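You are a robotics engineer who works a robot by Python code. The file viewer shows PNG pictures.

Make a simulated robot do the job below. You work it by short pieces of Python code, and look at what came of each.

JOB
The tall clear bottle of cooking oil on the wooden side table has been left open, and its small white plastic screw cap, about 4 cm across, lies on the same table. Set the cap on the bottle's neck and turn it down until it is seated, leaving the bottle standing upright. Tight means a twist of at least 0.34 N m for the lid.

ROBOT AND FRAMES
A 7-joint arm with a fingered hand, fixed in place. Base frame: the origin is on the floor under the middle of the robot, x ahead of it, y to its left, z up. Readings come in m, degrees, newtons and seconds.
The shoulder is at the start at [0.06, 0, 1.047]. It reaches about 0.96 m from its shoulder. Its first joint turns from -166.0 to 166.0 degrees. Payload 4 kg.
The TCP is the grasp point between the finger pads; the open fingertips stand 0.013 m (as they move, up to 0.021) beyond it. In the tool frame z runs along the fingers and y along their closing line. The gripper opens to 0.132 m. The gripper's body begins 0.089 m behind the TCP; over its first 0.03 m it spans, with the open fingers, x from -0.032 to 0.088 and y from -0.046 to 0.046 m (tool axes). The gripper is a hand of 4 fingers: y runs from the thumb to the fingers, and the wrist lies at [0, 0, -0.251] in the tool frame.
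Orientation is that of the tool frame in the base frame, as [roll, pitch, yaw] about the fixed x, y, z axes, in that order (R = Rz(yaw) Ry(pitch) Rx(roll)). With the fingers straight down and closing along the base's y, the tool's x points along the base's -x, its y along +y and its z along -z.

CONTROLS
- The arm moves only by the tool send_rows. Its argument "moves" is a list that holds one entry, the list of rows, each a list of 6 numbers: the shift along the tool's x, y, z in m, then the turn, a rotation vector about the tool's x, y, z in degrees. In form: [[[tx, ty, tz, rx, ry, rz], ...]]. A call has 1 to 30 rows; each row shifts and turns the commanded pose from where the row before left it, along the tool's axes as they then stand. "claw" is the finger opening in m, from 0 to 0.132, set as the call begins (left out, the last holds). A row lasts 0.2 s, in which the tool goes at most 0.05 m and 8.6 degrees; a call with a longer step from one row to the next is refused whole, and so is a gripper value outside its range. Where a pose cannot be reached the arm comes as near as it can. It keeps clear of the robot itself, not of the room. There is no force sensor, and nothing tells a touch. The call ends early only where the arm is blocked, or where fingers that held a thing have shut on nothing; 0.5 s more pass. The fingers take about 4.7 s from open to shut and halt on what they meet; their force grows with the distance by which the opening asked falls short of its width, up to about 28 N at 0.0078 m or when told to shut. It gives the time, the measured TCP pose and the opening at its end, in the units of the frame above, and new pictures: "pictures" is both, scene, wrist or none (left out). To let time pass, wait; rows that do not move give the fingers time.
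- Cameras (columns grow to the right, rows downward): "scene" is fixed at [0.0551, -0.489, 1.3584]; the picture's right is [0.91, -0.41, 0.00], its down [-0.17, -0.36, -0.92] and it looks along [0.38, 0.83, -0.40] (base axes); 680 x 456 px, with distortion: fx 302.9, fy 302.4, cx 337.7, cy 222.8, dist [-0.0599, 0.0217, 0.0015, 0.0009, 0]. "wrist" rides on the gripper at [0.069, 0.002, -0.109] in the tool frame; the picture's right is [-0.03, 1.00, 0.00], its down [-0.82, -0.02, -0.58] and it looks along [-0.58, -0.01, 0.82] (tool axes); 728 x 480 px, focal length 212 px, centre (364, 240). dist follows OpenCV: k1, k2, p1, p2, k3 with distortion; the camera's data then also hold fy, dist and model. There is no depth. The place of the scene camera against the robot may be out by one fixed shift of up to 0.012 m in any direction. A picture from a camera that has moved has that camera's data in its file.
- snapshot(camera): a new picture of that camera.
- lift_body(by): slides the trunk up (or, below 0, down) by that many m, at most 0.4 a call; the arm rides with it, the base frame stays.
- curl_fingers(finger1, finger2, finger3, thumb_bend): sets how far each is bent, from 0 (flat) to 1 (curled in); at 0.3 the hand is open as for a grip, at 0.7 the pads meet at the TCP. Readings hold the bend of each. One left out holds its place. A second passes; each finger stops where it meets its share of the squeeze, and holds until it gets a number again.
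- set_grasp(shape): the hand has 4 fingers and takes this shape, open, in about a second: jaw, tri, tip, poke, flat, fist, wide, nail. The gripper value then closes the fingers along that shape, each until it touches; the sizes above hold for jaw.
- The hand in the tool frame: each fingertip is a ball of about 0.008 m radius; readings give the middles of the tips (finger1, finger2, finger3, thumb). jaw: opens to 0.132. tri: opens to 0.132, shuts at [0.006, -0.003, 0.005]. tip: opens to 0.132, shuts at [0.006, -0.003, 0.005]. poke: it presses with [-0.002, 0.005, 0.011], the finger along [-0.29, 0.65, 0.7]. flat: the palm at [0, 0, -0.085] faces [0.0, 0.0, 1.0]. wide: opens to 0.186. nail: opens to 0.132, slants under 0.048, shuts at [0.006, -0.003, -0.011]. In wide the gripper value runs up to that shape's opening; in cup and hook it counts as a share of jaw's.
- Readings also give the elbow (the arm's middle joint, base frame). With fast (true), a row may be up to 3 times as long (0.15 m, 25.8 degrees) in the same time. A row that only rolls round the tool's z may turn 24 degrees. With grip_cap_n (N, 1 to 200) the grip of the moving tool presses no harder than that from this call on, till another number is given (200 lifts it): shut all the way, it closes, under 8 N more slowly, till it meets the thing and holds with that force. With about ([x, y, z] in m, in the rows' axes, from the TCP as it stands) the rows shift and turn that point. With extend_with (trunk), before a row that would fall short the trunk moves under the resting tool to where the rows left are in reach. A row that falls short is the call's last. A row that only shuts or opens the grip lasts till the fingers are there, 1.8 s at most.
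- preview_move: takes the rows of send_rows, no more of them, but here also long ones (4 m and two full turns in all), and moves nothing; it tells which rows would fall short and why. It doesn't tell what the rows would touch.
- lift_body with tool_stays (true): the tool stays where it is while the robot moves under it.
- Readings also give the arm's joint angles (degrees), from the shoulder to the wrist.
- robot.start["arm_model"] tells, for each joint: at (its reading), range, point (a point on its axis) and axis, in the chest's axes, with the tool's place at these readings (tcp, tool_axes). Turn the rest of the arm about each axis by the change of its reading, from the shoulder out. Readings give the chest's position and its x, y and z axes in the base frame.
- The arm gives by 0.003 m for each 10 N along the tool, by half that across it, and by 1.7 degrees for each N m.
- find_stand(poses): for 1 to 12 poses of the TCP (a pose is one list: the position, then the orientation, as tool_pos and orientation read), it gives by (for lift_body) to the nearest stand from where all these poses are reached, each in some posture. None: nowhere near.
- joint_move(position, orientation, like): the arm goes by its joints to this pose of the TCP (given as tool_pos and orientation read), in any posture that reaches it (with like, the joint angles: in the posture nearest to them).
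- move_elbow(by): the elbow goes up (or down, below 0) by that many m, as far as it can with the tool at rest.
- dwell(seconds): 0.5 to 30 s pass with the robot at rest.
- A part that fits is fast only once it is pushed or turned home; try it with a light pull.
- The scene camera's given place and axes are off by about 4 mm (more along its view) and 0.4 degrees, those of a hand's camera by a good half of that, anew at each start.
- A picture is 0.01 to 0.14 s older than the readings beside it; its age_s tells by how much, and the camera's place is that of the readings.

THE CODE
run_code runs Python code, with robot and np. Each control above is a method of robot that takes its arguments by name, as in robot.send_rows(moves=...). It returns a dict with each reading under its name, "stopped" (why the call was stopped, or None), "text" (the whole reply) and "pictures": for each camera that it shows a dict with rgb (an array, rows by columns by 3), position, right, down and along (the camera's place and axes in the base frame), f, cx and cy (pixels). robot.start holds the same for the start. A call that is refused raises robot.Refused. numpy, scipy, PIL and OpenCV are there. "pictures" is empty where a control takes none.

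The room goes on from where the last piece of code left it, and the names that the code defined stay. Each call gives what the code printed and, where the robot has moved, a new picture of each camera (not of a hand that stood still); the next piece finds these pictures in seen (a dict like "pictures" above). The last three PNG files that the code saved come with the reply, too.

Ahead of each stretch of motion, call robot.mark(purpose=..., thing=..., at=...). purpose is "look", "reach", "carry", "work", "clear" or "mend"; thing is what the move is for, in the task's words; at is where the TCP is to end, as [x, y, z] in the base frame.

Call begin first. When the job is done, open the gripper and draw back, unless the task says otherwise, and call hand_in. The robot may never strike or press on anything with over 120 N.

Request:
begin()

```text
The code runs in /workdir/runs/start0.
clock: 0.0
tool_pos: [0.4205, 0.0687, 1.2407]
orientation: [-180.0, 0.0, -180.0]
grip_width: 0.1317
shape: jaw
bend: [0.3, 0.3, 0.3, 0.3]
fingertips: [[0.0178, 0.074, 0.0054], [-0.0176, 0.0742, 0.0047], [-0.0178, -0.0742, 0.005], [0.0181, -0.0743, 0.0054]]
joint angles: [-10.6, 0.8, 0.2, 82.3, 0.0, 96.8, -79.2]
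elbow: [0.1024, 0.0073, 1.4162]
trunk travel left (down, up): [-0.492, 0.098]
chest position: [0.0008, -0.0005, 1.0472]
chest axes: [[1.0, 0.0, -0.0001], [0.0, 1.0, 0.0], [0.0001, 0.0, 1.0]]
at 0 s; pictures: scene, wrist
```

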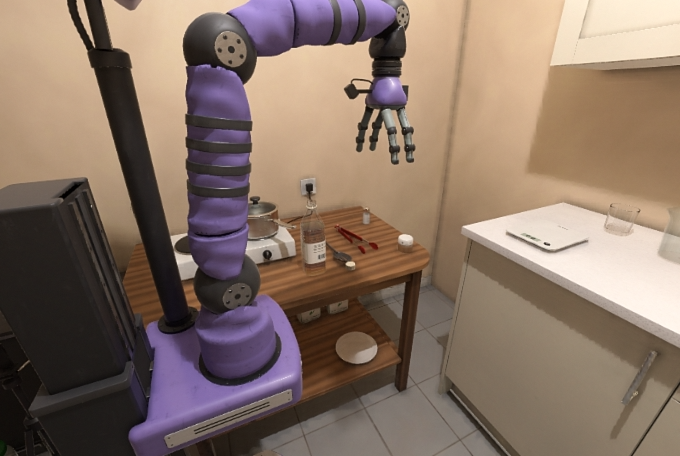

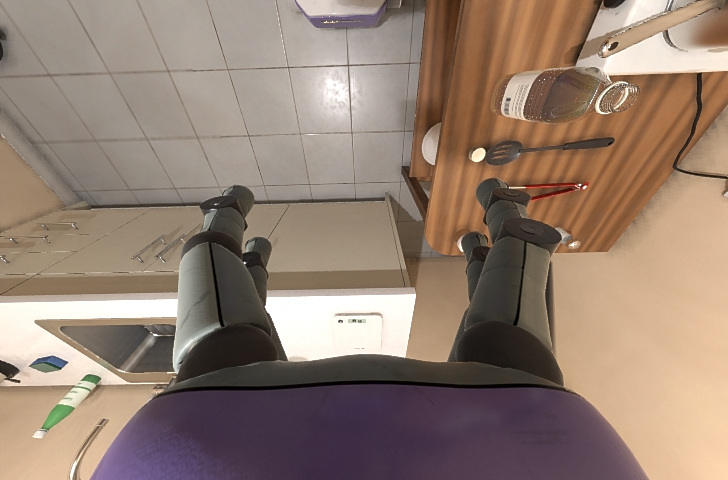

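```python
import cv2, json
from PIL import Image
st=robot.start
print({k:v for k,v in st.items() if k not in('pictures','text')})
for c,p in st['pictures'].items():
    print(c,{k:v for k,v in p.items() if k!='rgb'})
S0=st['pictures']['scene'];W0=st['pictures']['wrist']
def crop(p,x0,y0,x1,y1,s,name):
    im=p['rgb'][y0:y1,x0:x1]
    im=cv2.resize(im,None,fx=s,fy=s,interpolation=cv2.INTER_CUBIC)
    Image.fromarray(im).save(name)
crop(S0,270,170,440,300,7,'a.png')
crop(W0,440,20,680,270,5,'b.png')
```

```text
{'stopped': None, 'clock': 0.0, 'tool_pos': [0.4205, 0.0687, 1.2407], 'orientation': [-180.0, 0.0, -180.0], 'grip_width': 0.1317, 'shape': 'jaw', 'bend': [0.3, 0.3, 0.3, 0.3], 'fingertips': [[0.0178, 0.074, 0.0054], [-0.0176, 0.0742, 0.0047], [-0.0178, -0.0742, 0.005], [0.0181, -0.0743, 0.0054]], 'joint angles': [-10.6, 0.8, 0.2, 82.3, 0.0, 96.8, -79.2], 'elbow': [0.1024, 0.0073, 1.4162], 'trunk travel left (down, up)': [-0.492, 0.098], 'chest position': [0.0008, -0.0005, 1.0472], 'chest axes': [[1.0, 0.0, -0.0001], [0.0, 1.0, 0.0], [0.0001, 0.0, 1.0]], 'arm_model': {'at': [-10.58, 0.85, 0.24, 82.34, -0.01, 96.81, -79.17], 'range': [[-164.0, 164.0], [-84.0, 118.0], [-147.0, 147.0], [2.0, 147.0], [-164.0, 164.0], [-115.0, 115.0], [-172.0, 172.0]], 'point': [[0.0599, 0.0, -0.1654], [0.0599, -0.0001, 0.0002], [0.0615, 0.0002, 0.1111], [0.102, 0.008, 0.3692], [0.2008, 0.0268, 0.419], [0.4199, 0.0687, 0.4457], [0.4199, 0.0687, 0.3757]], 'axis': [[0.0001, 0.0, -1.0], [-0.1836, 0.983, 0.0], [0.0144, 0.0027, 0.9999], [-0.1877, 0.9822, 0.0001], [0.9753, 0.1864, 0.1188], [-0.1877, 0.9822, 0.0], [0.0002, 0.0, -1.0]], 'slides': [False, False, False, False, False, False, False], 'tcp': [0.4199, 0.0687, 0.1944], 'tool_axes': [[-1.0, 0.0001, -0.0002], [0.0001, 1.0, 0.0], [0.0002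, 0.0, -1.0]]}}
scene {'position': array([ 0.0551, -0.489 ,  1.3584]), 'right': array([ 0.9098, -0.415 ,  0.    ]), 'down': array([-0.1656, -0.363 , -0.917 ]), 'along': array([ 0.3806,  0.8343, -0.3989]), 'f': 302.9, 'cx': 337.7, 'cy': 222.8, 'fy': 302.4, 'dist': array([-0.0599,  0.0217,  0.0015,  0.0009,  0.    ]), 'model': 'radial', 'age_s': 0.092}
wrist {'position': array([0.3521, 0.072 , 1.3502]), 'right': array([0.0254, 0.9997, 0.0017]), 'down': array([ 0.8157, -0.0217,  0.5781]), 'along': array([ 0.5779, -0.0133, -0.816 ]), 'f': 211.6, 'cx': 364.0, 'cy': 240.0, 'age_s': 0.04}
at 0 s; pictures: a.png, b.png
```

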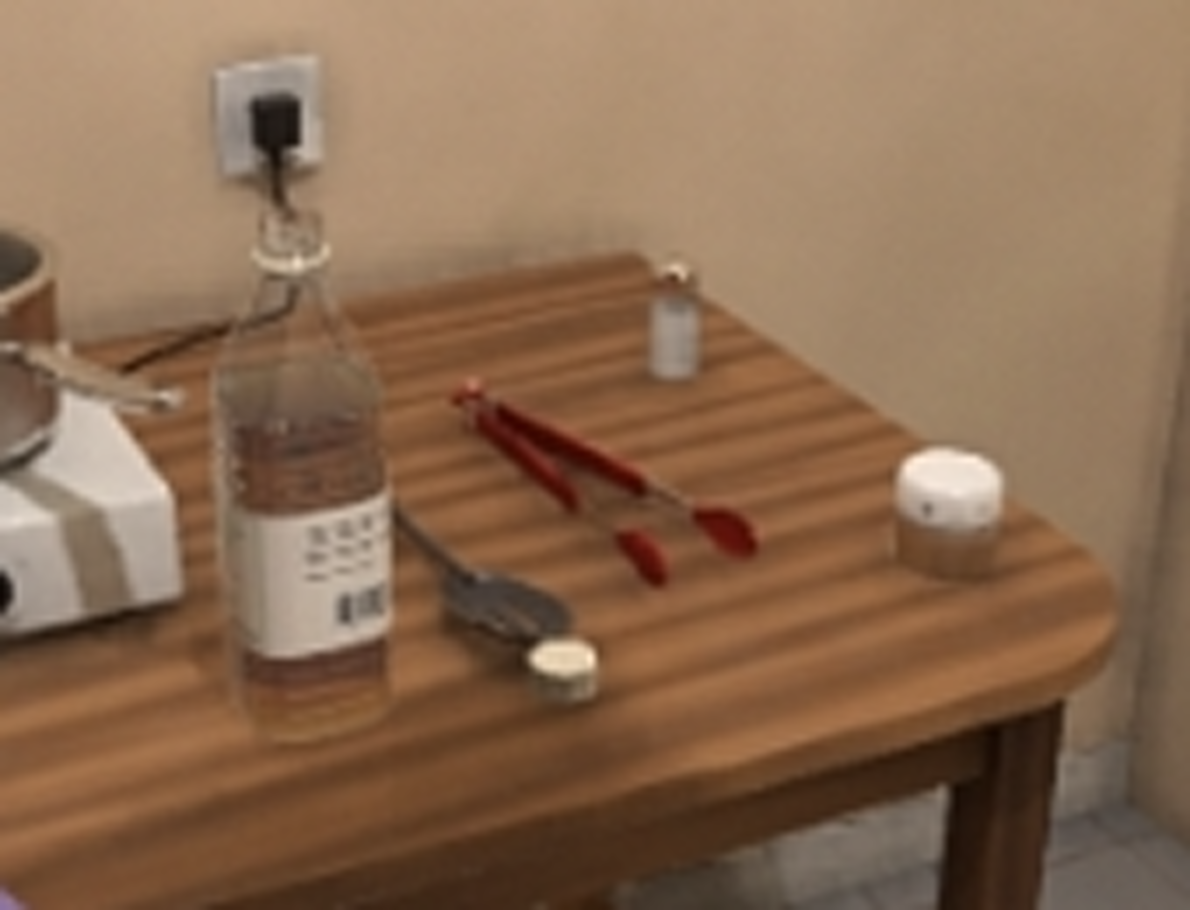

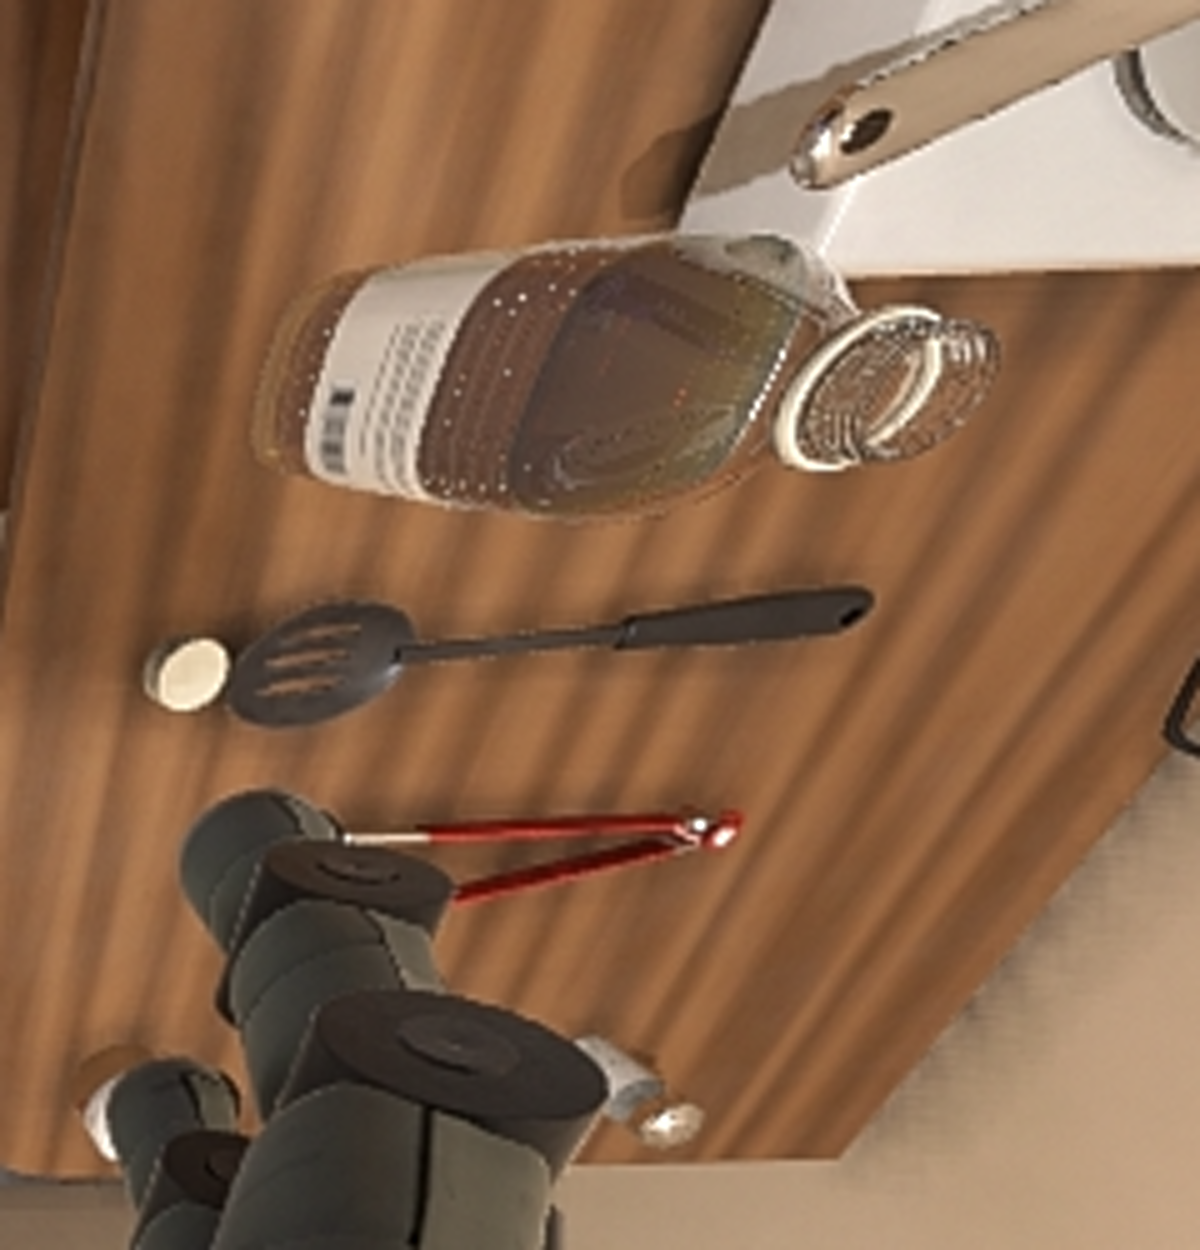

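```python
from scipy.spatial.transform import Rotation as Rot
def ray(p,u,v):
    if 'dist' in p:
        K=np.array([[p['f'],0,p['cx']],[0,p['fy'],p['cy']],[0,0,1]])
        x,y=cv2.undistortPoints(np.array([[[u,v]]],float),K,np.array(p['dist']))[0,0]
    else: x,y=(u-p['cx'])/p['f'],(v-p['cy'])/p['f']
    d=x*np.array(p['right'])+y*np.array(p['down'])+np.array(p['along'])
    return np.array(p['position']),d/np.linalg.norm(d)
def proj(p,X):
    X=np.atleast_2d(X)-p['position']
    c=np.stack([X@p['right'],X@p['down'],X@p['along']],1)
    if 'dist' in p:
        K=np.array([[p['f'],0,p['cx']],[0,p['fy'],p['cy']],[0,0,1]])
        return cv2.projectPoints(c,np.zeros(3),np.zeros(3),K,np.array(p['dist']))[0][:,0]
    return np.stack([p['cx']+p['f']*c[:,0]/c[:,2],p['cy']+p['f']*c[:,1]/c[:,2]],1)
def tri(*rs):
    A=np.zeros((3,3));b=np.zeros(3)
    for o,d in rs:
        M=np.eye(3)-np.outer(d,d);A+=M;b+=M@o
    X=np.linalg.solve(A,b)
    return X,[np.linalg.norm(np.cross(X-o,d)) for o,d in rs]
def onz(r,z):
    o,d=r;return o+d*(z-o[2])/d[2]
sa=lambda x,y:ray(S0,270+x/7-.5,170+y/7-.5)
wb=lambda x,y:ray(W0,440+x/5-.5,20+y/5-.5)
np.set_printoptions(precision=4,suppress=True)
print('cap top',tri(sa(563,658),wb(193,675)))
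print('neck ring',tri(sa(291,255),wb(858,388)))
print('neck top',tri(sa(291,215),wb(925,388)))
print('tong end',tri(sa(470,392),wb(722,830)))
print('shaker top',tri(sa(677,272),wb(672,1124)))
print('pan handle',tri(sa(170,400),wb(815,165)))
print('table corner',tri(sa(640,252),wb(840,1157)))
```

```text
cap top (array([0.4942, 0.3637, 0.7786]), [np.float64(0.0007805287089643113), np.float64(0.00078052870896435)])
neck ring (array([0.367 , 0.4041, 1.0091]), [np.float64(0.0014521515427066663), np.float64(0.0014521515427066)])
neck top (array([0.3664, 0.4004, 1.0304]), [np.float64(0.001474544983109027), np.float64(0.0014745449831090529)])
tong end (array([0.5805, 0.6721, 0.7903]), [np.float64(0.0009698233435048888), np.float64(0.0009698233435051617)])
shaker top (array([0.7432, 0.6897, 0.8433]), [np.float64(0.0002271405234084339), np.float64(0.00022714052340847398)])
pan handle (array([0.3128, 0.4318, 0.9317]), [np.float64(0.0030740338337189635), np.float64(0.003074033833718896)])
table corner (array([0.8356, 0.9131, 0.7688]), [np.float64(0.0024461910726165602), np.float64(0.0024461910726165485)])
at 0 s; pictures: none, as the robot has not moved
```

```python
for q in [(228,690),(240,660),(280,615),(350,600),(410,625),(400,670),(350,715),(280,727),(240,715)]:
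    print(q,onz(wb(*q),0.768))
print('cap')
for q in [(160,685),(228,660),(200,638),(183,712)]: print(onz(wb(*q),0.779))
def Rof(o): return Rot.from_euler('xyz',o,degrees=True)
def Rdown(ccw): return Rot.from_euler('z',ccw,degrees=True)*Rof([180,0,180])
cmd={'p':np.array(st['tool_pos']),'R':Rof(st['orientation'])}
def rows_for(poses,start=None):
    p,R=(cmd['p'],cmd['R']) if start is None else start
    rows=[]
    for q,Q in poses:
        rows.append([float(x) for x in list(R.inv().apply(q-p))+list((R.inv()*Q).as_rotvec(degrees=True))])
        p,R=q,Q
    return rows
def ease(n):
    t=np.arange(1,n+1)/n
    return 0.5*t+0.5*(3*t*t-2*t**3)
def path(p1,R1,n,via=None):
    p0,R0=cmd['p'],cmd['R'];p1=np.array(p1,float)
    rv=(R0.inv()*R1).as_rotvec()
    out=[]
    for s in ease(n):
        q=p0+(p1-p0)*s if via is None else (1-s)**2*p0+2*s*(1-s)*np.array(via)+s*s*p1
        out.append((q,R0*Rot.from_rotvec(rv*s)))
    return out
log=[]
def show(r):
    for k in ['stopped','clock','tool_pos','orientation','grip_width','bend','fingertips','joint angles','elbow','chest position']: print(k,r.get(k))
def go(poses,**kw):
    r=robot.send_rows(moves=[rows_for(poses)],**kw)
    cmd['p'],cmd['R']=poses[-1]
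    log.append(r);show(r);print('cmd',cmd['p'],cmd['R'].as_euler('xyz',degrees=True))
    return r
P1=path([0.492,0.335,1.05],Rdown(90),14,via=[0.48,0.28,1.22])
rows=rows_for(P1+[(np.array([0.494,0.364,0.85]),Rdown(90)),(np.array([0.494,0.364,0.775]),Rdown(90)),(np.array([0.48,0.364,1.08]),Rdown(100)),(np.array([0.367,0.402,1.06]),Rdown(125))])
print(np.abs(np.array(rows[:14])).max(0))
print(robot.preview_move(moves=[rows])['text'])
```

```text
(228, 690) [0.5057 0.3894 0.768 ]
(240, 660) [0.4907 0.3911 0.768 ]
(280, 615) [0.4694 0.4047 0.768 ]
(350, 600) [0.4632 0.4378 0.768 ]
(410, 625) [0.4759 0.4729 0.768 ]
(400, 670) [0.4978 0.4765 0.768 ]
(350, 715) [0.5203 0.4588 0.768 ]
(280, 727) [0.5257 0.4234 0.768 ]
(240, 715) [0.5188 0.3998 0.768 ]
cap
[0.4993 0.3475 0.779 ]
[0.4879 0.379  0.779 ]
[0.477  0.3616 0.779 ]
[0.5133 0.3632 0.779 ]
[0.0204 0.0243 0.0212 0.     0.     8.0029]
every row is in reach
fingertips at the last pose, as now bent (base frame): [[0.317, 0.345, 1.055], [0.296, 0.374, 1.055], [0.417, 0.459, 1.055], [0.438, 0.43, 1.055]]
at 0 s; pictures: scene, wrist
```

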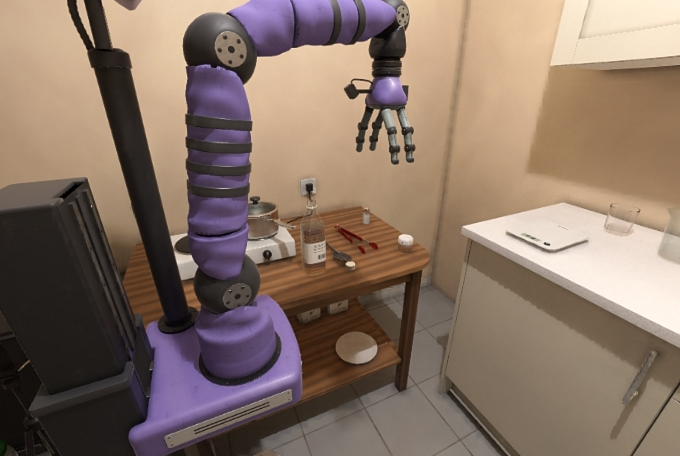

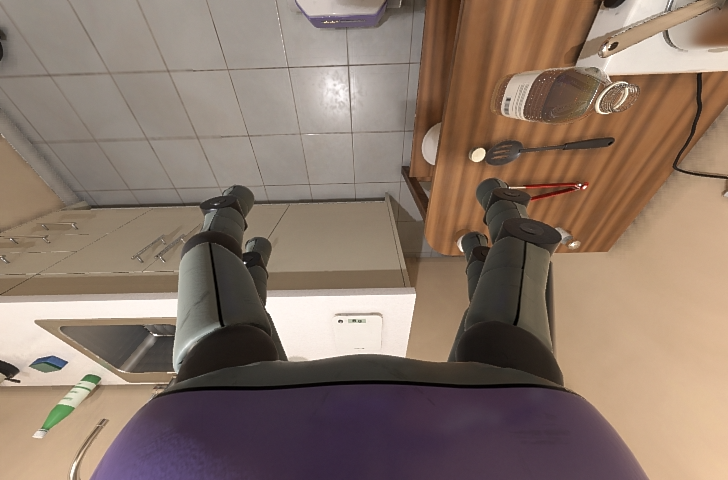

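```python
robot.mark(purpose='reach',thing='white plastic screw cap',at=[0.494,0.364,0.776])
r1=go(P1,claw=0.06,pictures='both')
W1=r1['pictures']['wrist'];S1=r1['pictures']['scene']
print(proj(W1,[[0.494,0.364,0.779],[0.367,0.402,1.03]]))
```

```text
stopped None
clock 3.3
tool_pos [0.4927, 0.3347, 1.0497]
orientation [179.9, -0.2, -89.9]
grip_width 0.0599
bend [0.52, 0.52, 0.52, 0.52]
fingertips [[0.0178, 0.0384, 0.0052], [-0.0184, 0.0377, 0.0052], [-0.0187, -0.038, 0.0053], [0.0175, -0.0383, 0.0057]]
joint angles [-24.2, 31.6, 21.9, 74.0, -11.8, 76.7, -134.2]
elbow [0.2607, 0.1033, 1.3415]
chest position [0.0008, -0.0006, 1.0472]
cmd [0.492 0.335 1.05 ] [-180.    0.  -90.]
[[363.2118 159.6533]
 [511.2593 278.3418]]
at 3 s; pictures: scene, wrist
```

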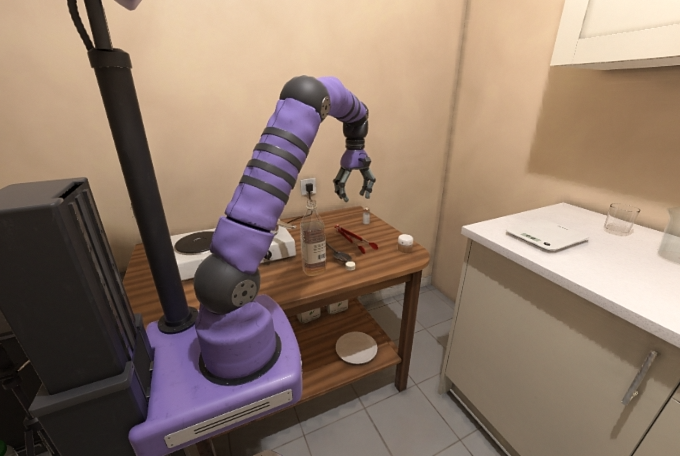

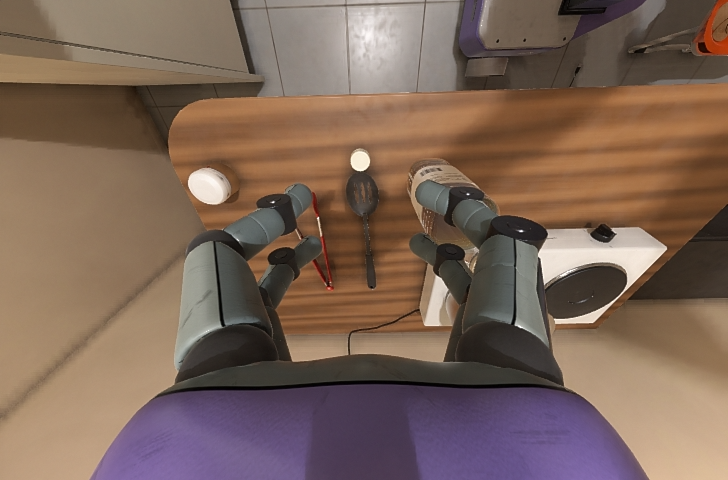

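```python
crop(W1,330,135,400,225,12,'a.png')
crop(S1,290,140,400,290,7,'b.png')
def blob(p,u,v,r=16,th=None,s=8):
    x0,y0=int(u-r),int(v-r)
    im=cv2.resize(p['rgb'][y0:y0+2*r,x0:x0+2*r].astype(np.float32),None,fx=s,fy=s,interpolation=cv2.INTER_LINEAR)
    g=im[...,1];c=g[int((v-y0+.5)*s),int((u-x0+.5)*s)]
    th=th or c*0.8
    n,l=cv2.connectedComponents((g>th).astype(np.uint8))
    m=(l==l[int((v-y0+.5)*s),int((u-x0+.5)*s)]).astype(np.uint8)
    ct=max(cv2.findContours(m,cv2.RETR_EXTERNAL,cv2.CHAIN_APPROX_NONE)[0],key=len)[:,0]
    pts=(ct+.5)/s-.5+[x0,y0]
    return pts,cv2.fitEllipse(pts.astype(np.float32))
bs=[(W0,blob(W0,478,154)),(W1,blob(W1,360,160)),(S0,blob(S0,350,263.5,th=205))]
for p,b in bs: print(b[1])
rs=[ray(p,*b[1][0]) for p,b in bs]
print(tri(*rs),tri(rs[0],rs[1]),tri(rs[1],rs[2]),sep='\n')
```

```text
((478.03387451171875, 154.70199584960938), (11.23813247680664, 15.758533477783203), 43.69297409057617)
((359.7104797363281, 160.5050506591797), (18.956493377685547, 19.938146591186523), 170.04629516601562)
((349.5, 262.5), (37.71527862548828, 37.71527862548828), 0.0)
(array([0.4963, 0.3654, 0.7797]), [np.float64(0.0025238781436357754), np.float64(0.003753267631024611), np.float64(0.0038321510215182614)])
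(array([0.4997, 0.3698, 0.7644]), [np.float64(0.0010508511439422821), np.float64(0.0010508511439422156)])
(array([0.4971, 0.367 , 0.7798]), [np.float64(0.003520640066398539), np.float64(0.0035206400663985483)])
at 3 s; pictures: a.png, b.png
```

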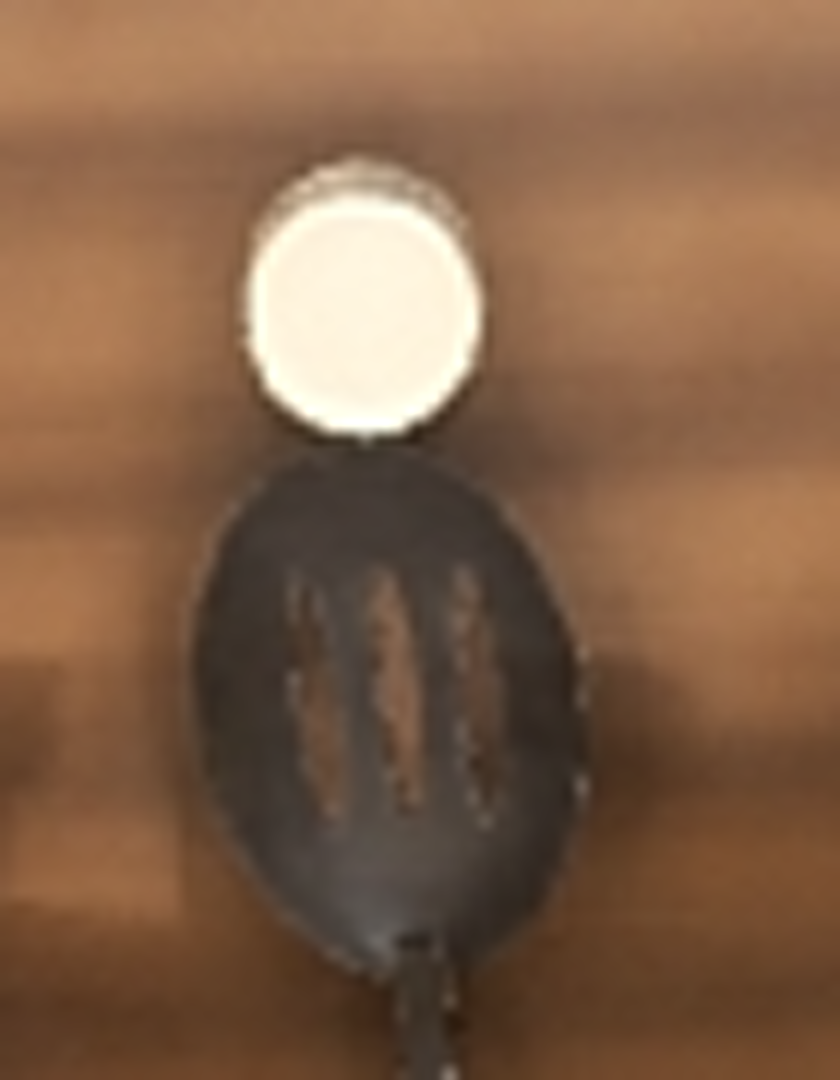

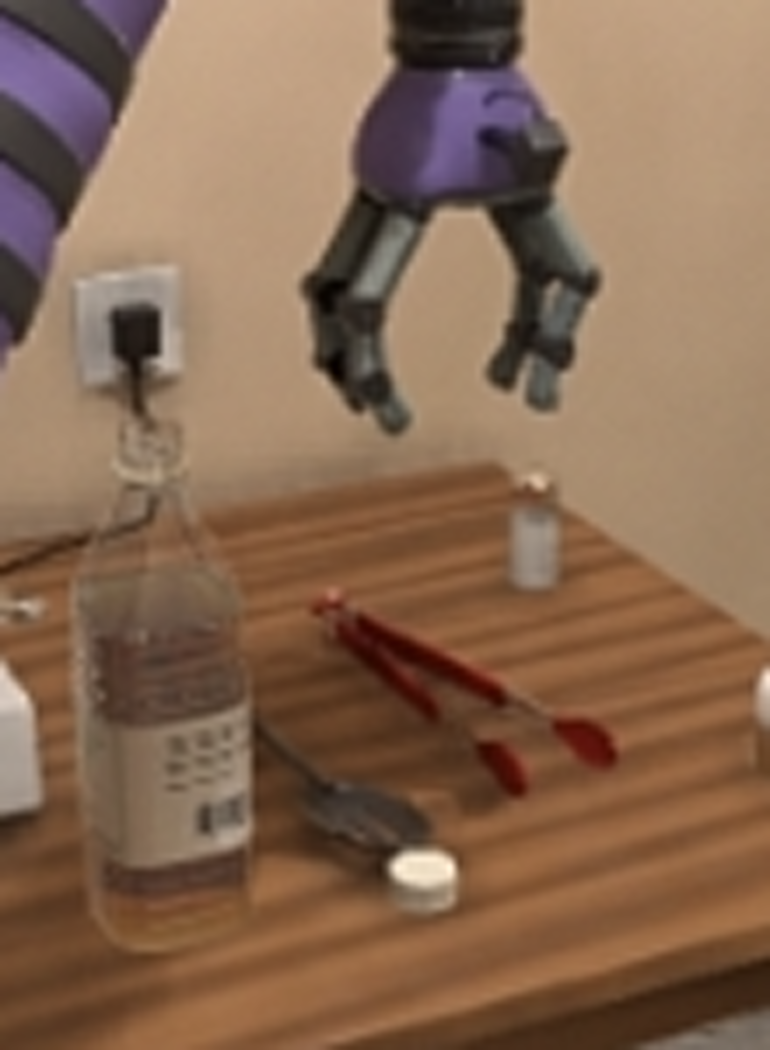

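```python
r2=go(path([0.499,0.367,0.845],Rdown(90),9,via=[0.499,0.36,0.95]),pictures='both')
W2=r2['pictures']['wrist'];S2=r2['pictures']['scene']
print(proj(W2,[[0.499,0.367,0.775]]))
crop(S2,290,170,400,290,8,'b.png')
crop(W2,280,140,450,280,6,'a.png')
```

```text
stopped None
clock 5.6
tool_pos [0.4986, 0.3692, 0.8454]
orientation [180.0, 0.1, -90.1]
grip_width 0.0599
bend [0.52, 0.52, 0.52, 0.52]
fingertips [[0.0178, 0.0384, 0.0052], [-0.0184, 0.0377, 0.0052], [-0.0187, -0.038, 0.0053], [0.0179, -0.0382, 0.0066]]
joint angles [-28.8, 47.4, 18.0, 83.1, -16.7, 52.1, -128.4]
elbow [0.315, 0.1517, 1.2698]
chest position [0.0009, -0.0006, 1.0472]
cmd [0.499 0.367 0.845] [-180.    0.  -90.]
[[363.9536 181.476 ]]
at 6 s; pictures: scene, wrist, b.png, a.png
```

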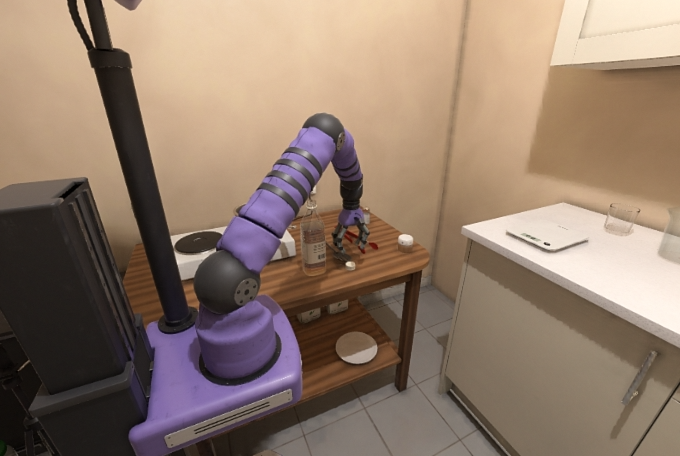

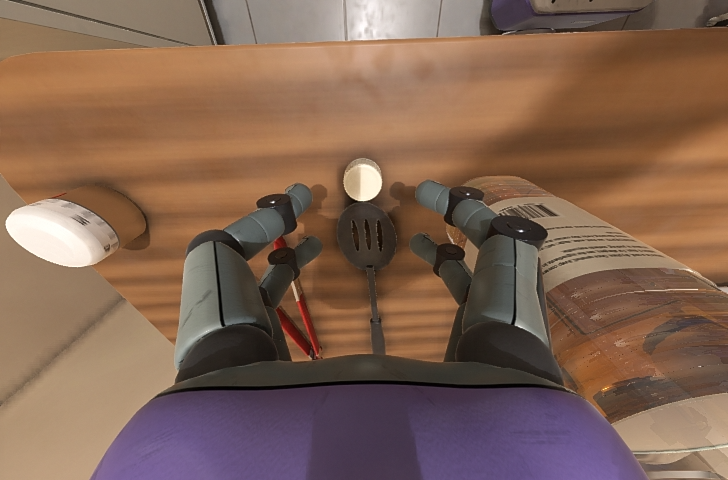

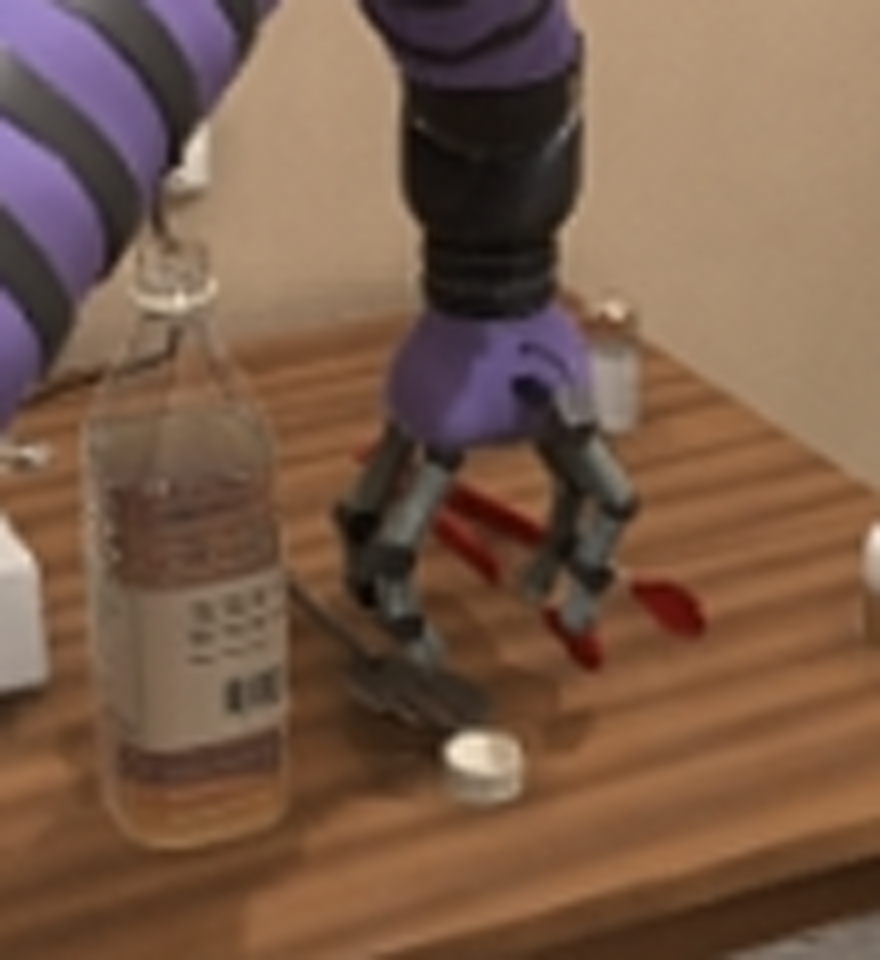

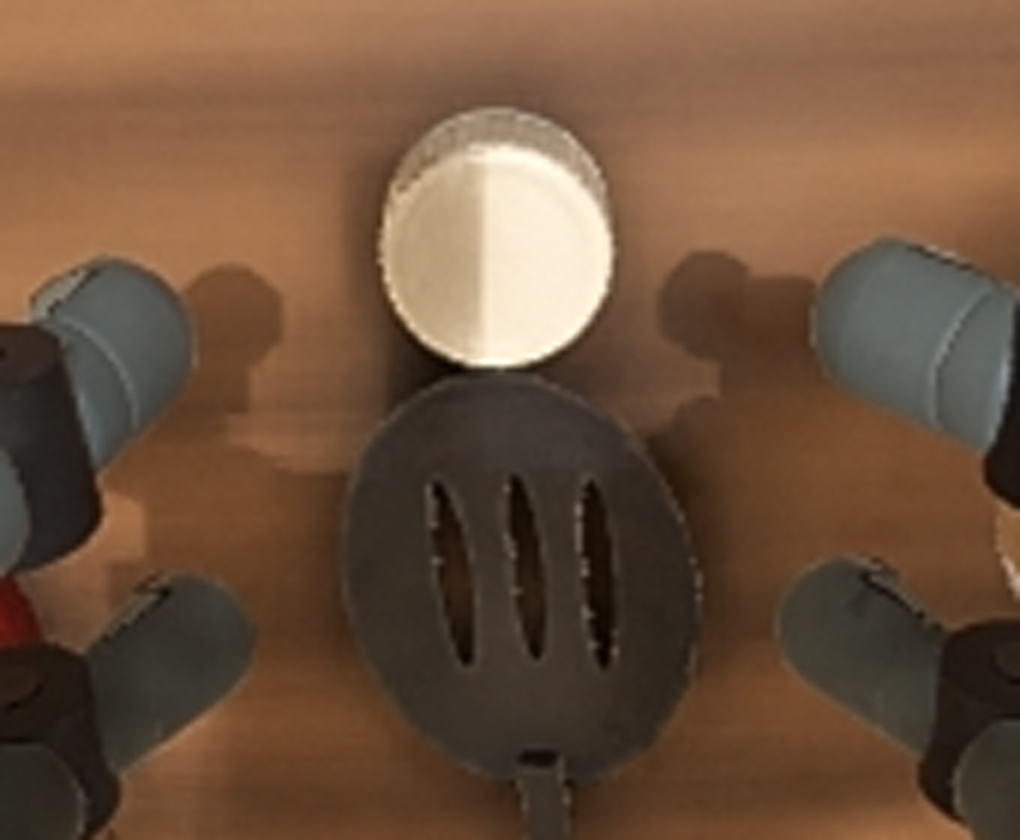

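```python
a2=lambda x,y:ray(W2,280+x/6-.5,140+y/6-.5)
a1=lambda x,y:ray(W1,330+x/12-.5,135+y/12-.5)
for z in [0.765,0.77,0.775,0.78]:
    A=np.array([onz(a2(*q),z) for q in [(382,258),(613,254),(497,143),(497,368)]]);B=np.array([onz(a1(*q),z) for q in [(248,316),(483,312),(365,197),(365,436)]])
    print(z,A.mean(0),np.linalg.norm(A[0]-A[1]),np.linalg.norm(A[2]-A[3]),B.mean(0),np.linalg.norm(B[0]-B[1]),np.linalg.norm(B[2]-B[3]),onz(rs[0],z), 'near top',A[2])
for z in [0.745,0.75,0.755,0.76]: print(onz(a2(497,107),z),onz(a1(360,158),z))
print('spoon tip',tri(a2(495,372),a1(365,450),wb(230,680)))
print('spoon neck',tri(a2(540,757),a1(420,945),wb(398,655)))
def ortho(p,z,x0=0.42,x1=0.75,y0=0.25,y1=0.6,res=0.001):
    xs=np.arange(x0,x1,res);ys=np.arange(y1,y0,-res)
    X,Y=np.meshgrid(xs,ys)
    uv=proj(p,np.stack([X.ravel(),Y.ravel(),np.full(X.size,z)],1)).reshape(*X.shape,2).astype(np.float32)
    return cv2.remap(p['rgb'],uv[...,0],uv[...,1],cv2.INTER_CUBIC)
Image.fromarray(np.vstack([np.hstack([ortho(p,z,0.3,0.8,0.2,0.55) for p in (W0,W1,W2)]) for z in (0.745,0.755,0.765)])).save('a.png')
for z in [0.74,0.75,0.755,0.76,0.77]:
    out=[]
    for p in (W0,W1,W2):
        o=ortho(p,z,0.44,0.56,0.2,0.3,0.0005).astype(float);g=(o[...,0]-o[...,2]).mean(1)
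        out.append(0.3-0.0005*(np.argmin(np.diff(g))+.5))
    print(z,out)
Rt=Rof(r2['orientation'])
print((proj(W2,Rt.apply(r2['fingertips'])+r2['tool_pos'])+.5-[280,140])*6)
```

```text
0.765 [0.5006 0.3717 0.765 ] 0.03538312820778148 0.035468450886556646 [0.5001 0.3696 0.765 ] 0.03537073157200395 0.034843209131208974 [0.4988 0.3703 0.765 ] near top [0.5001 0.3544 0.765 ]
0.77 [0.5005 0.3698 0.77  ] 0.034448550072340815 0.034531619114592634 [0.5    0.3683 0.77  ] 0.03492311411348702 0.03440226748186436 [0.4976 0.3677 0.77  ] near top [0.5   0.353 0.77 ]
0.775 [0.5004 0.368  0.775 ] 0.03351397193690021 0.033594787342628676 [0.4998 0.367  0.775 ] 0.03447549665497019 0.033961325832519804 [0.4963 0.3652 0.775 ] near top [0.4999 0.3516 0.775 ]
0.78 [0.5003 0.3661 0.78  ] 0.03257939380145965 0.032657955570664664 [0.4997 0.3657 0.78  ] 0.034027879196453316 0.033520384183175184 [0.4951 0.3626 0.78  ] near top [0.4999 0.3502 0.78  ]
[0.5002 0.3543 0.745 ] [0.5005 0.3513 0.745 ]
[0.5002 0.3531 0.75  ] [0.5004 0.3503 0.75  ]
[0.5001 0.3518 0.755 ] [0.5003 0.3493 0.755 ]
[0.5    0.3506 0.76  ] [0.5002 0.3482 0.76  ]
spoon tip (array([0.501 , 0.3892, 0.7674]), [np.float64(0.0005244638043283707), np.float64(0.00039810467499142694), np.float64(0.00027019718435301995)])
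spoon neck (array([0.4942, 0.4812, 0.756 ]), [np.float64(0.0012842996056532288), np.float64(0.0005349692602260786), np.float64(0.0010457746909820808)])
0.74 [np.float64(0.20074999999999998), np.float64(0.26975), np.float64(0.27175)]
0.75 [np.float64(0.26775), np.float64(0.26975), np.float64(0.27325)]
0.755 [np.float64(0.26575), np.float64(0.26975), np.float64(0.27375)]
0.76 [np.float64(0.26425), np.float64(0.26975), np.float64(0.27475)]
0.77 [np.float64(0.26125), np.float64(0.26975), np.float64(0.27625)]
[[909.1411 324.2198]
 [851.5232 629.6165]
 [177.9477 644.1527]
 [113.1956 335.4473]]
at 6 s; pictures: a.png
```

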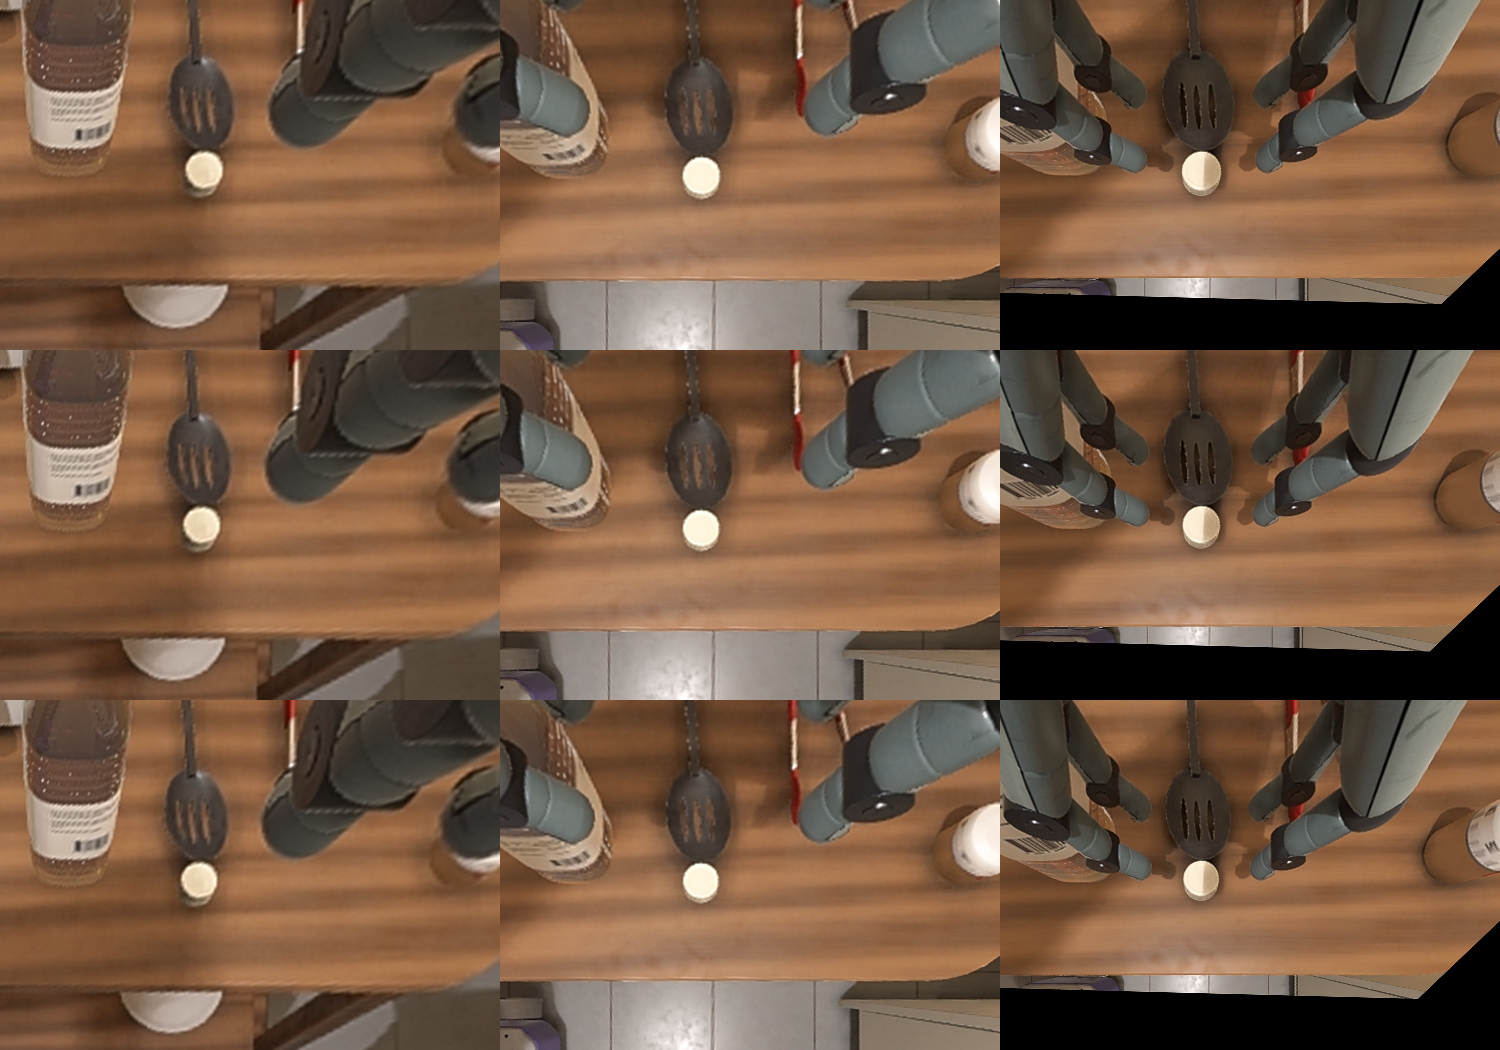

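```python
s=robot.snapshot(camera='wrist');print(s['text']);W2b=s['pictures']['wrist'];print(W2b['position'],W2['position'])
r3=go(path([0.5003,0.3675,0.770],Rdown(94),6),claw=0.048,pictures='both')
W3=r3['pictures']['wrist'];S3=r3['pictures']['scene']
crop(S3,300,200,400,290,10,'b.png')
crop(W3,280,150,450,290,6,'a.png')
```

```text
taken
[0.4972 0.3021 0.9543] [0.4972 0.3021 0.9543]
stopped None
clock 7.2
tool_pos [0.5011, 0.3684, 0.7702]
orientation [179.7, -0.1, -86.1]
grip_width 0.0475
bend [0.56, 0.56, 0.56, 0.56]
fingertips [[0.0189, 0.0318, 0.0051], [-0.0178, 0.0314, 0.0046], [-0.0191, -0.0326, 0.0049], [0.0184, -0.0318, 0.0046]]
joint angles [-29.0, 55.2, 17.5, 82.5, -20.1, 45.7, -130.3]
elbow [0.3366, 0.1646, 1.2281]
chest position [0.001, -0.0004, 1.0472]
cmd [0.5003 0.3675 0.77  ] [-180.    0.  -86.]
at 7 s; pictures: scene, wrist, b.png, a.png
```

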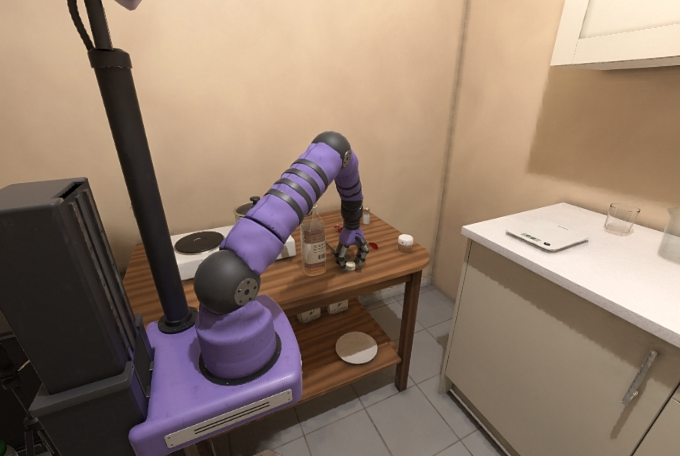

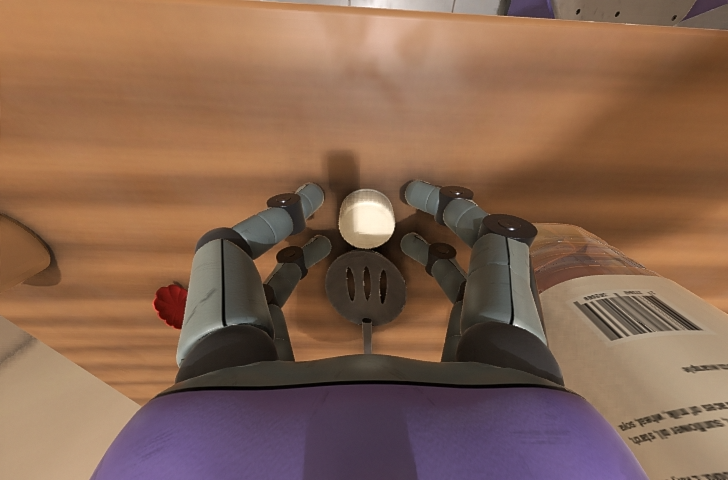

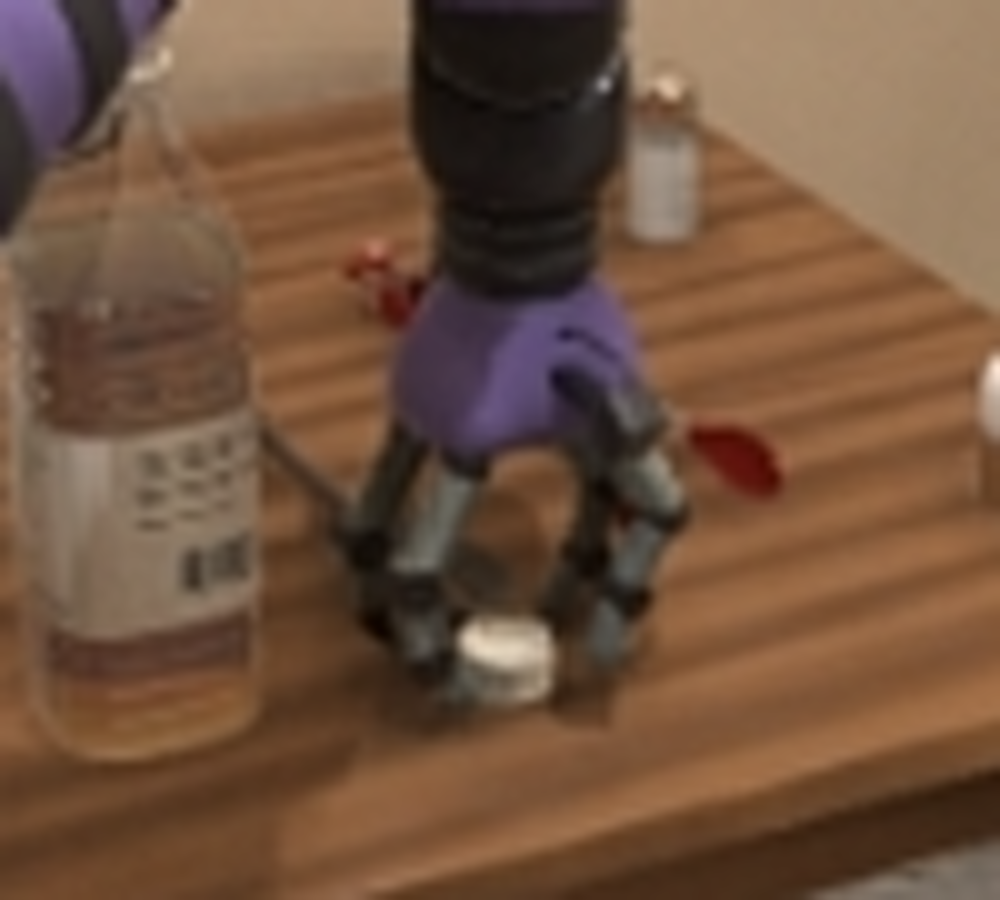

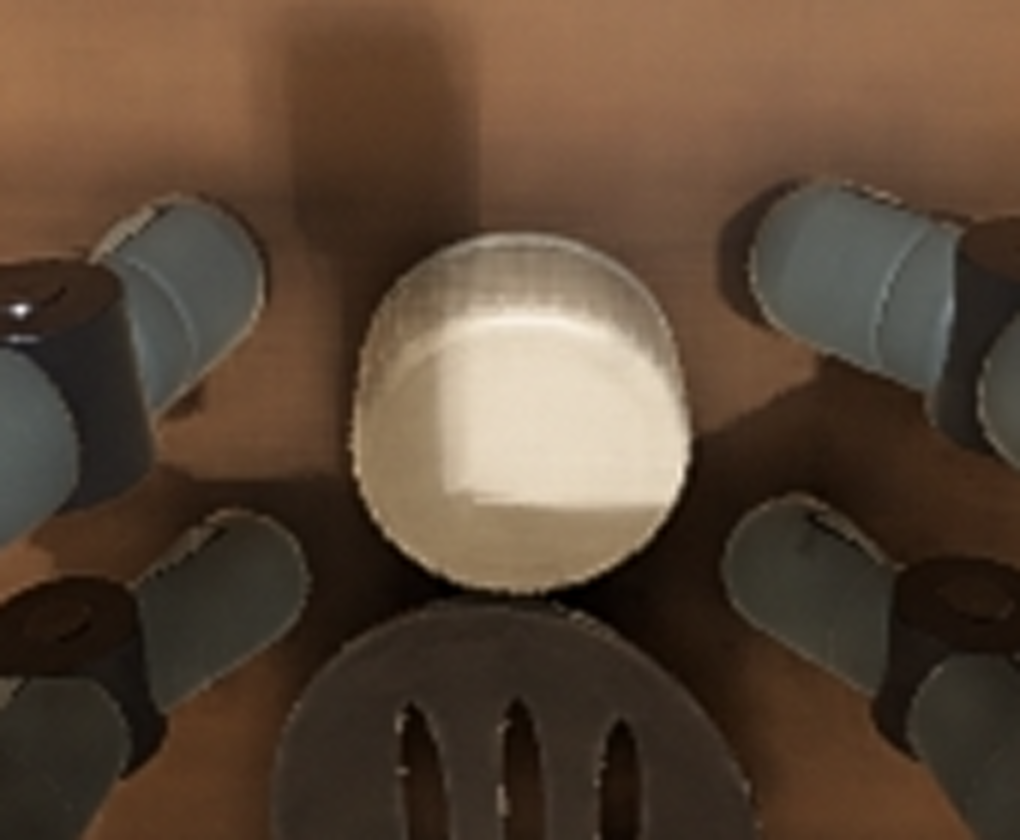

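```python
a3=lambda x,y:ray(W3,280+x/6-.5,150+y/6-.5)
for z in [0.76,0.765,0.77,0.775,0.78]:
    A=np.array([onz(a2(*q),z) for q in [(381,258),(614,254),(497,143),(497,368)]]);B=np.array([onz(a3(*q),z) for q in [(353,455),(691,450),(520,305),(520,594)]])
    print(z,A.mean(0),np.linalg.norm(A[0]-A[1]),np.linalg.norm(A[2]-A[3]),B.mean(0),np.linalg.norm(B[0]-B[1]),np.linalg.norm(B[2]-B[3]),'near top',B[2])
for z in [0.745,0.75,0.755,0.76]: print(onz(a2(497,107),z),onz(a3(520,232),z))
print(tri(a3(516,700),a2(515,475),a1(373,565)),tri(a3(516,700),a2(515,475)))
print(tri(a3(410,703),a2(435,480)),tri(a3(622,720),a2(589,479)))
print(tri(a3(510,603),a2(495,372)))
Rt=Rof(r3['orientation'])
print((proj(W3,Rt.apply([[.018,.0318,.005],[-.018,.0318,.005],[-.018,-.0318,.005],[.018,-.0318,.005]])+r3['tool_pos'])+.5-[280,150])*6)
for z in [0.745,0.75,0.755,0.76,0.77]:
    out=[]
    for p in (W0,W1,W2,W3):
        o=ortho(p,z,0.44,0.48,0.262,0.3,0.0002).astype(float);g=(o[...,0]-o[...,2]).mean(1)
        out.append(round(0.3-0.0002*(np.argmin(np.diff(g))+.5),4))
    print(z,out)
```

```text
0.76 [0.5007 0.3735 0.76  ] 0.03663202116695165 0.03640528265852066 [0.4994 0.3735 0.76  ] 0.03715834577276136 0.03711242551957869 near top [0.5003 0.3555 0.76  ]
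0.765 [0.5006 0.3717 0.765 ] 0.03568935464181128 0.035468450886556646 [0.4996 0.3705 0.765 ] 0.03560749661697004 0.0355634929019001 near top [0.5005 0.3533 0.765 ]
0.77 [0.5005 0.3698 0.77  ] 0.034746688116671025 0.034531619114592634 [0.4998 0.3675 0.77  ] 0.03405664746117872 0.03401456028422151 near top [0.5007 0.351  0.77  ]
0.775 [0.5004 0.368  0.775 ] 0.03380402159153072 0.033594787342628676 [0.5    0.3645 0.775 ] 0.03250579830538729 0.032465627666542915 near top [0.5009 0.3487 0.775 ]
0.78 [0.5003 0.3661 0.78  ] 0.032861355066390464 0.032657955570664664 [0.5002 0.3614 0.78  ] 0.030954949149595967 0.03091669504886438 near top [0.501  0.3464 0.78  ]
[0.5002 0.3543 0.745 ] [0.5002 0.3536 0.745 ]
[0.5002 0.3531 0.75  ] [0.5004 0.3517 0.75  ]
[0.5001 0.3518 0.755 ] [0.5006 0.3497 0.755 ]
[0.5    0.3506 0.76  ] [0.5007 0.3478 0.76  ]
(array([0.4991, 0.4103, 0.7604]), [np.float64(0.0012679277216176197), np.float64(0.0017188824339918495), np.float64(0.0014530632575697876)]) (array([0.4983, 0.417 , 0.7519]), [np.float64(0.000538515389666178), np.float64(0.0005385153896661456)])
(array([0.5127, 0.4171, 0.7529]), [np.float64(0.000691584078470392), np.float64(0.0006915840784702691)]) (array([0.4849, 0.4144, 0.7581]), [np.float64(0.0008132991943566342), np.float64(0.000813299194356609)])
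(array([0.5007, 0.3902, 0.7652]), [np.float64(0.0008541622765154776), np.float64(0.0008541622765153284)])
[[834.5397 270.7376]
 [794.7218 572.1887]
 [230.2076 583.02  ]
 [174.052  285.8078]]
0.745 [np.float64(0.2705), np.float64(0.2699), np.float64(0.2725), np.float64(0.2707)]
0.75 [np.float64(0.2693), np.float64(0.2697), np.float64(0.2731), np.float64(0.2719)]
0.755 [np.float64(0.2669), np.float64(0.2697), np.float64(0.2739), np.float64(0.2729)]
0.76 [np.float64(0.2653), np.float64(0.2697), np.float64(0.2747), np.float64(0.2741)]
0.77 [np.float64(0.2627), np.float64(0.2697), np.float64(0.2761), np.float64(0.2763)]
at 7 s; pictures: none, as the robot has not moved
```

```python
robot.mark(purpose='reach',thing='white plastic screw cap',at=[0.4995,0.3695,0.7635])
ps=path([0.4995,0.3695,0.7635],Rdown(94),2);ps+= [ps[-1]]*6
r4=go(ps,claw=0.0,pictures='both')
W4=r4['pictures']['wrist'];S4=r4['pictures']['scene']
crop(S4,300,200,400,290,10,'b.png')
crop(W4,280,150,450,290,6,'a.png')
```

```text
stopped None
clock 9.3
tool_pos [0.4995, 0.3694, 0.7646]
orientation [179.7, -0.1, -86.1]
grip_width 0.0148
bend [0.67, 0.67, 0.67, 0.66]
fingertips [[0.0184, 0.0127, 0.0043], [-0.0182, 0.0134, 0.004], [-0.0174, -0.013, 0.0041], [0.0193, -0.0113, 0.0033]]
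joint angles [-29.2, 55.8, 17.3, 82.5, -20.2, 45.0, -130.1]
elbow [0.3377, 0.168, 1.2255]
chest position [0.0009, -0.0005, 1.0472]
cmd [0.4995 0.3695 0.7635] [-180.    0.  -86.]
at 9 s; pictures: scene, wrist, b.png, a.png
```

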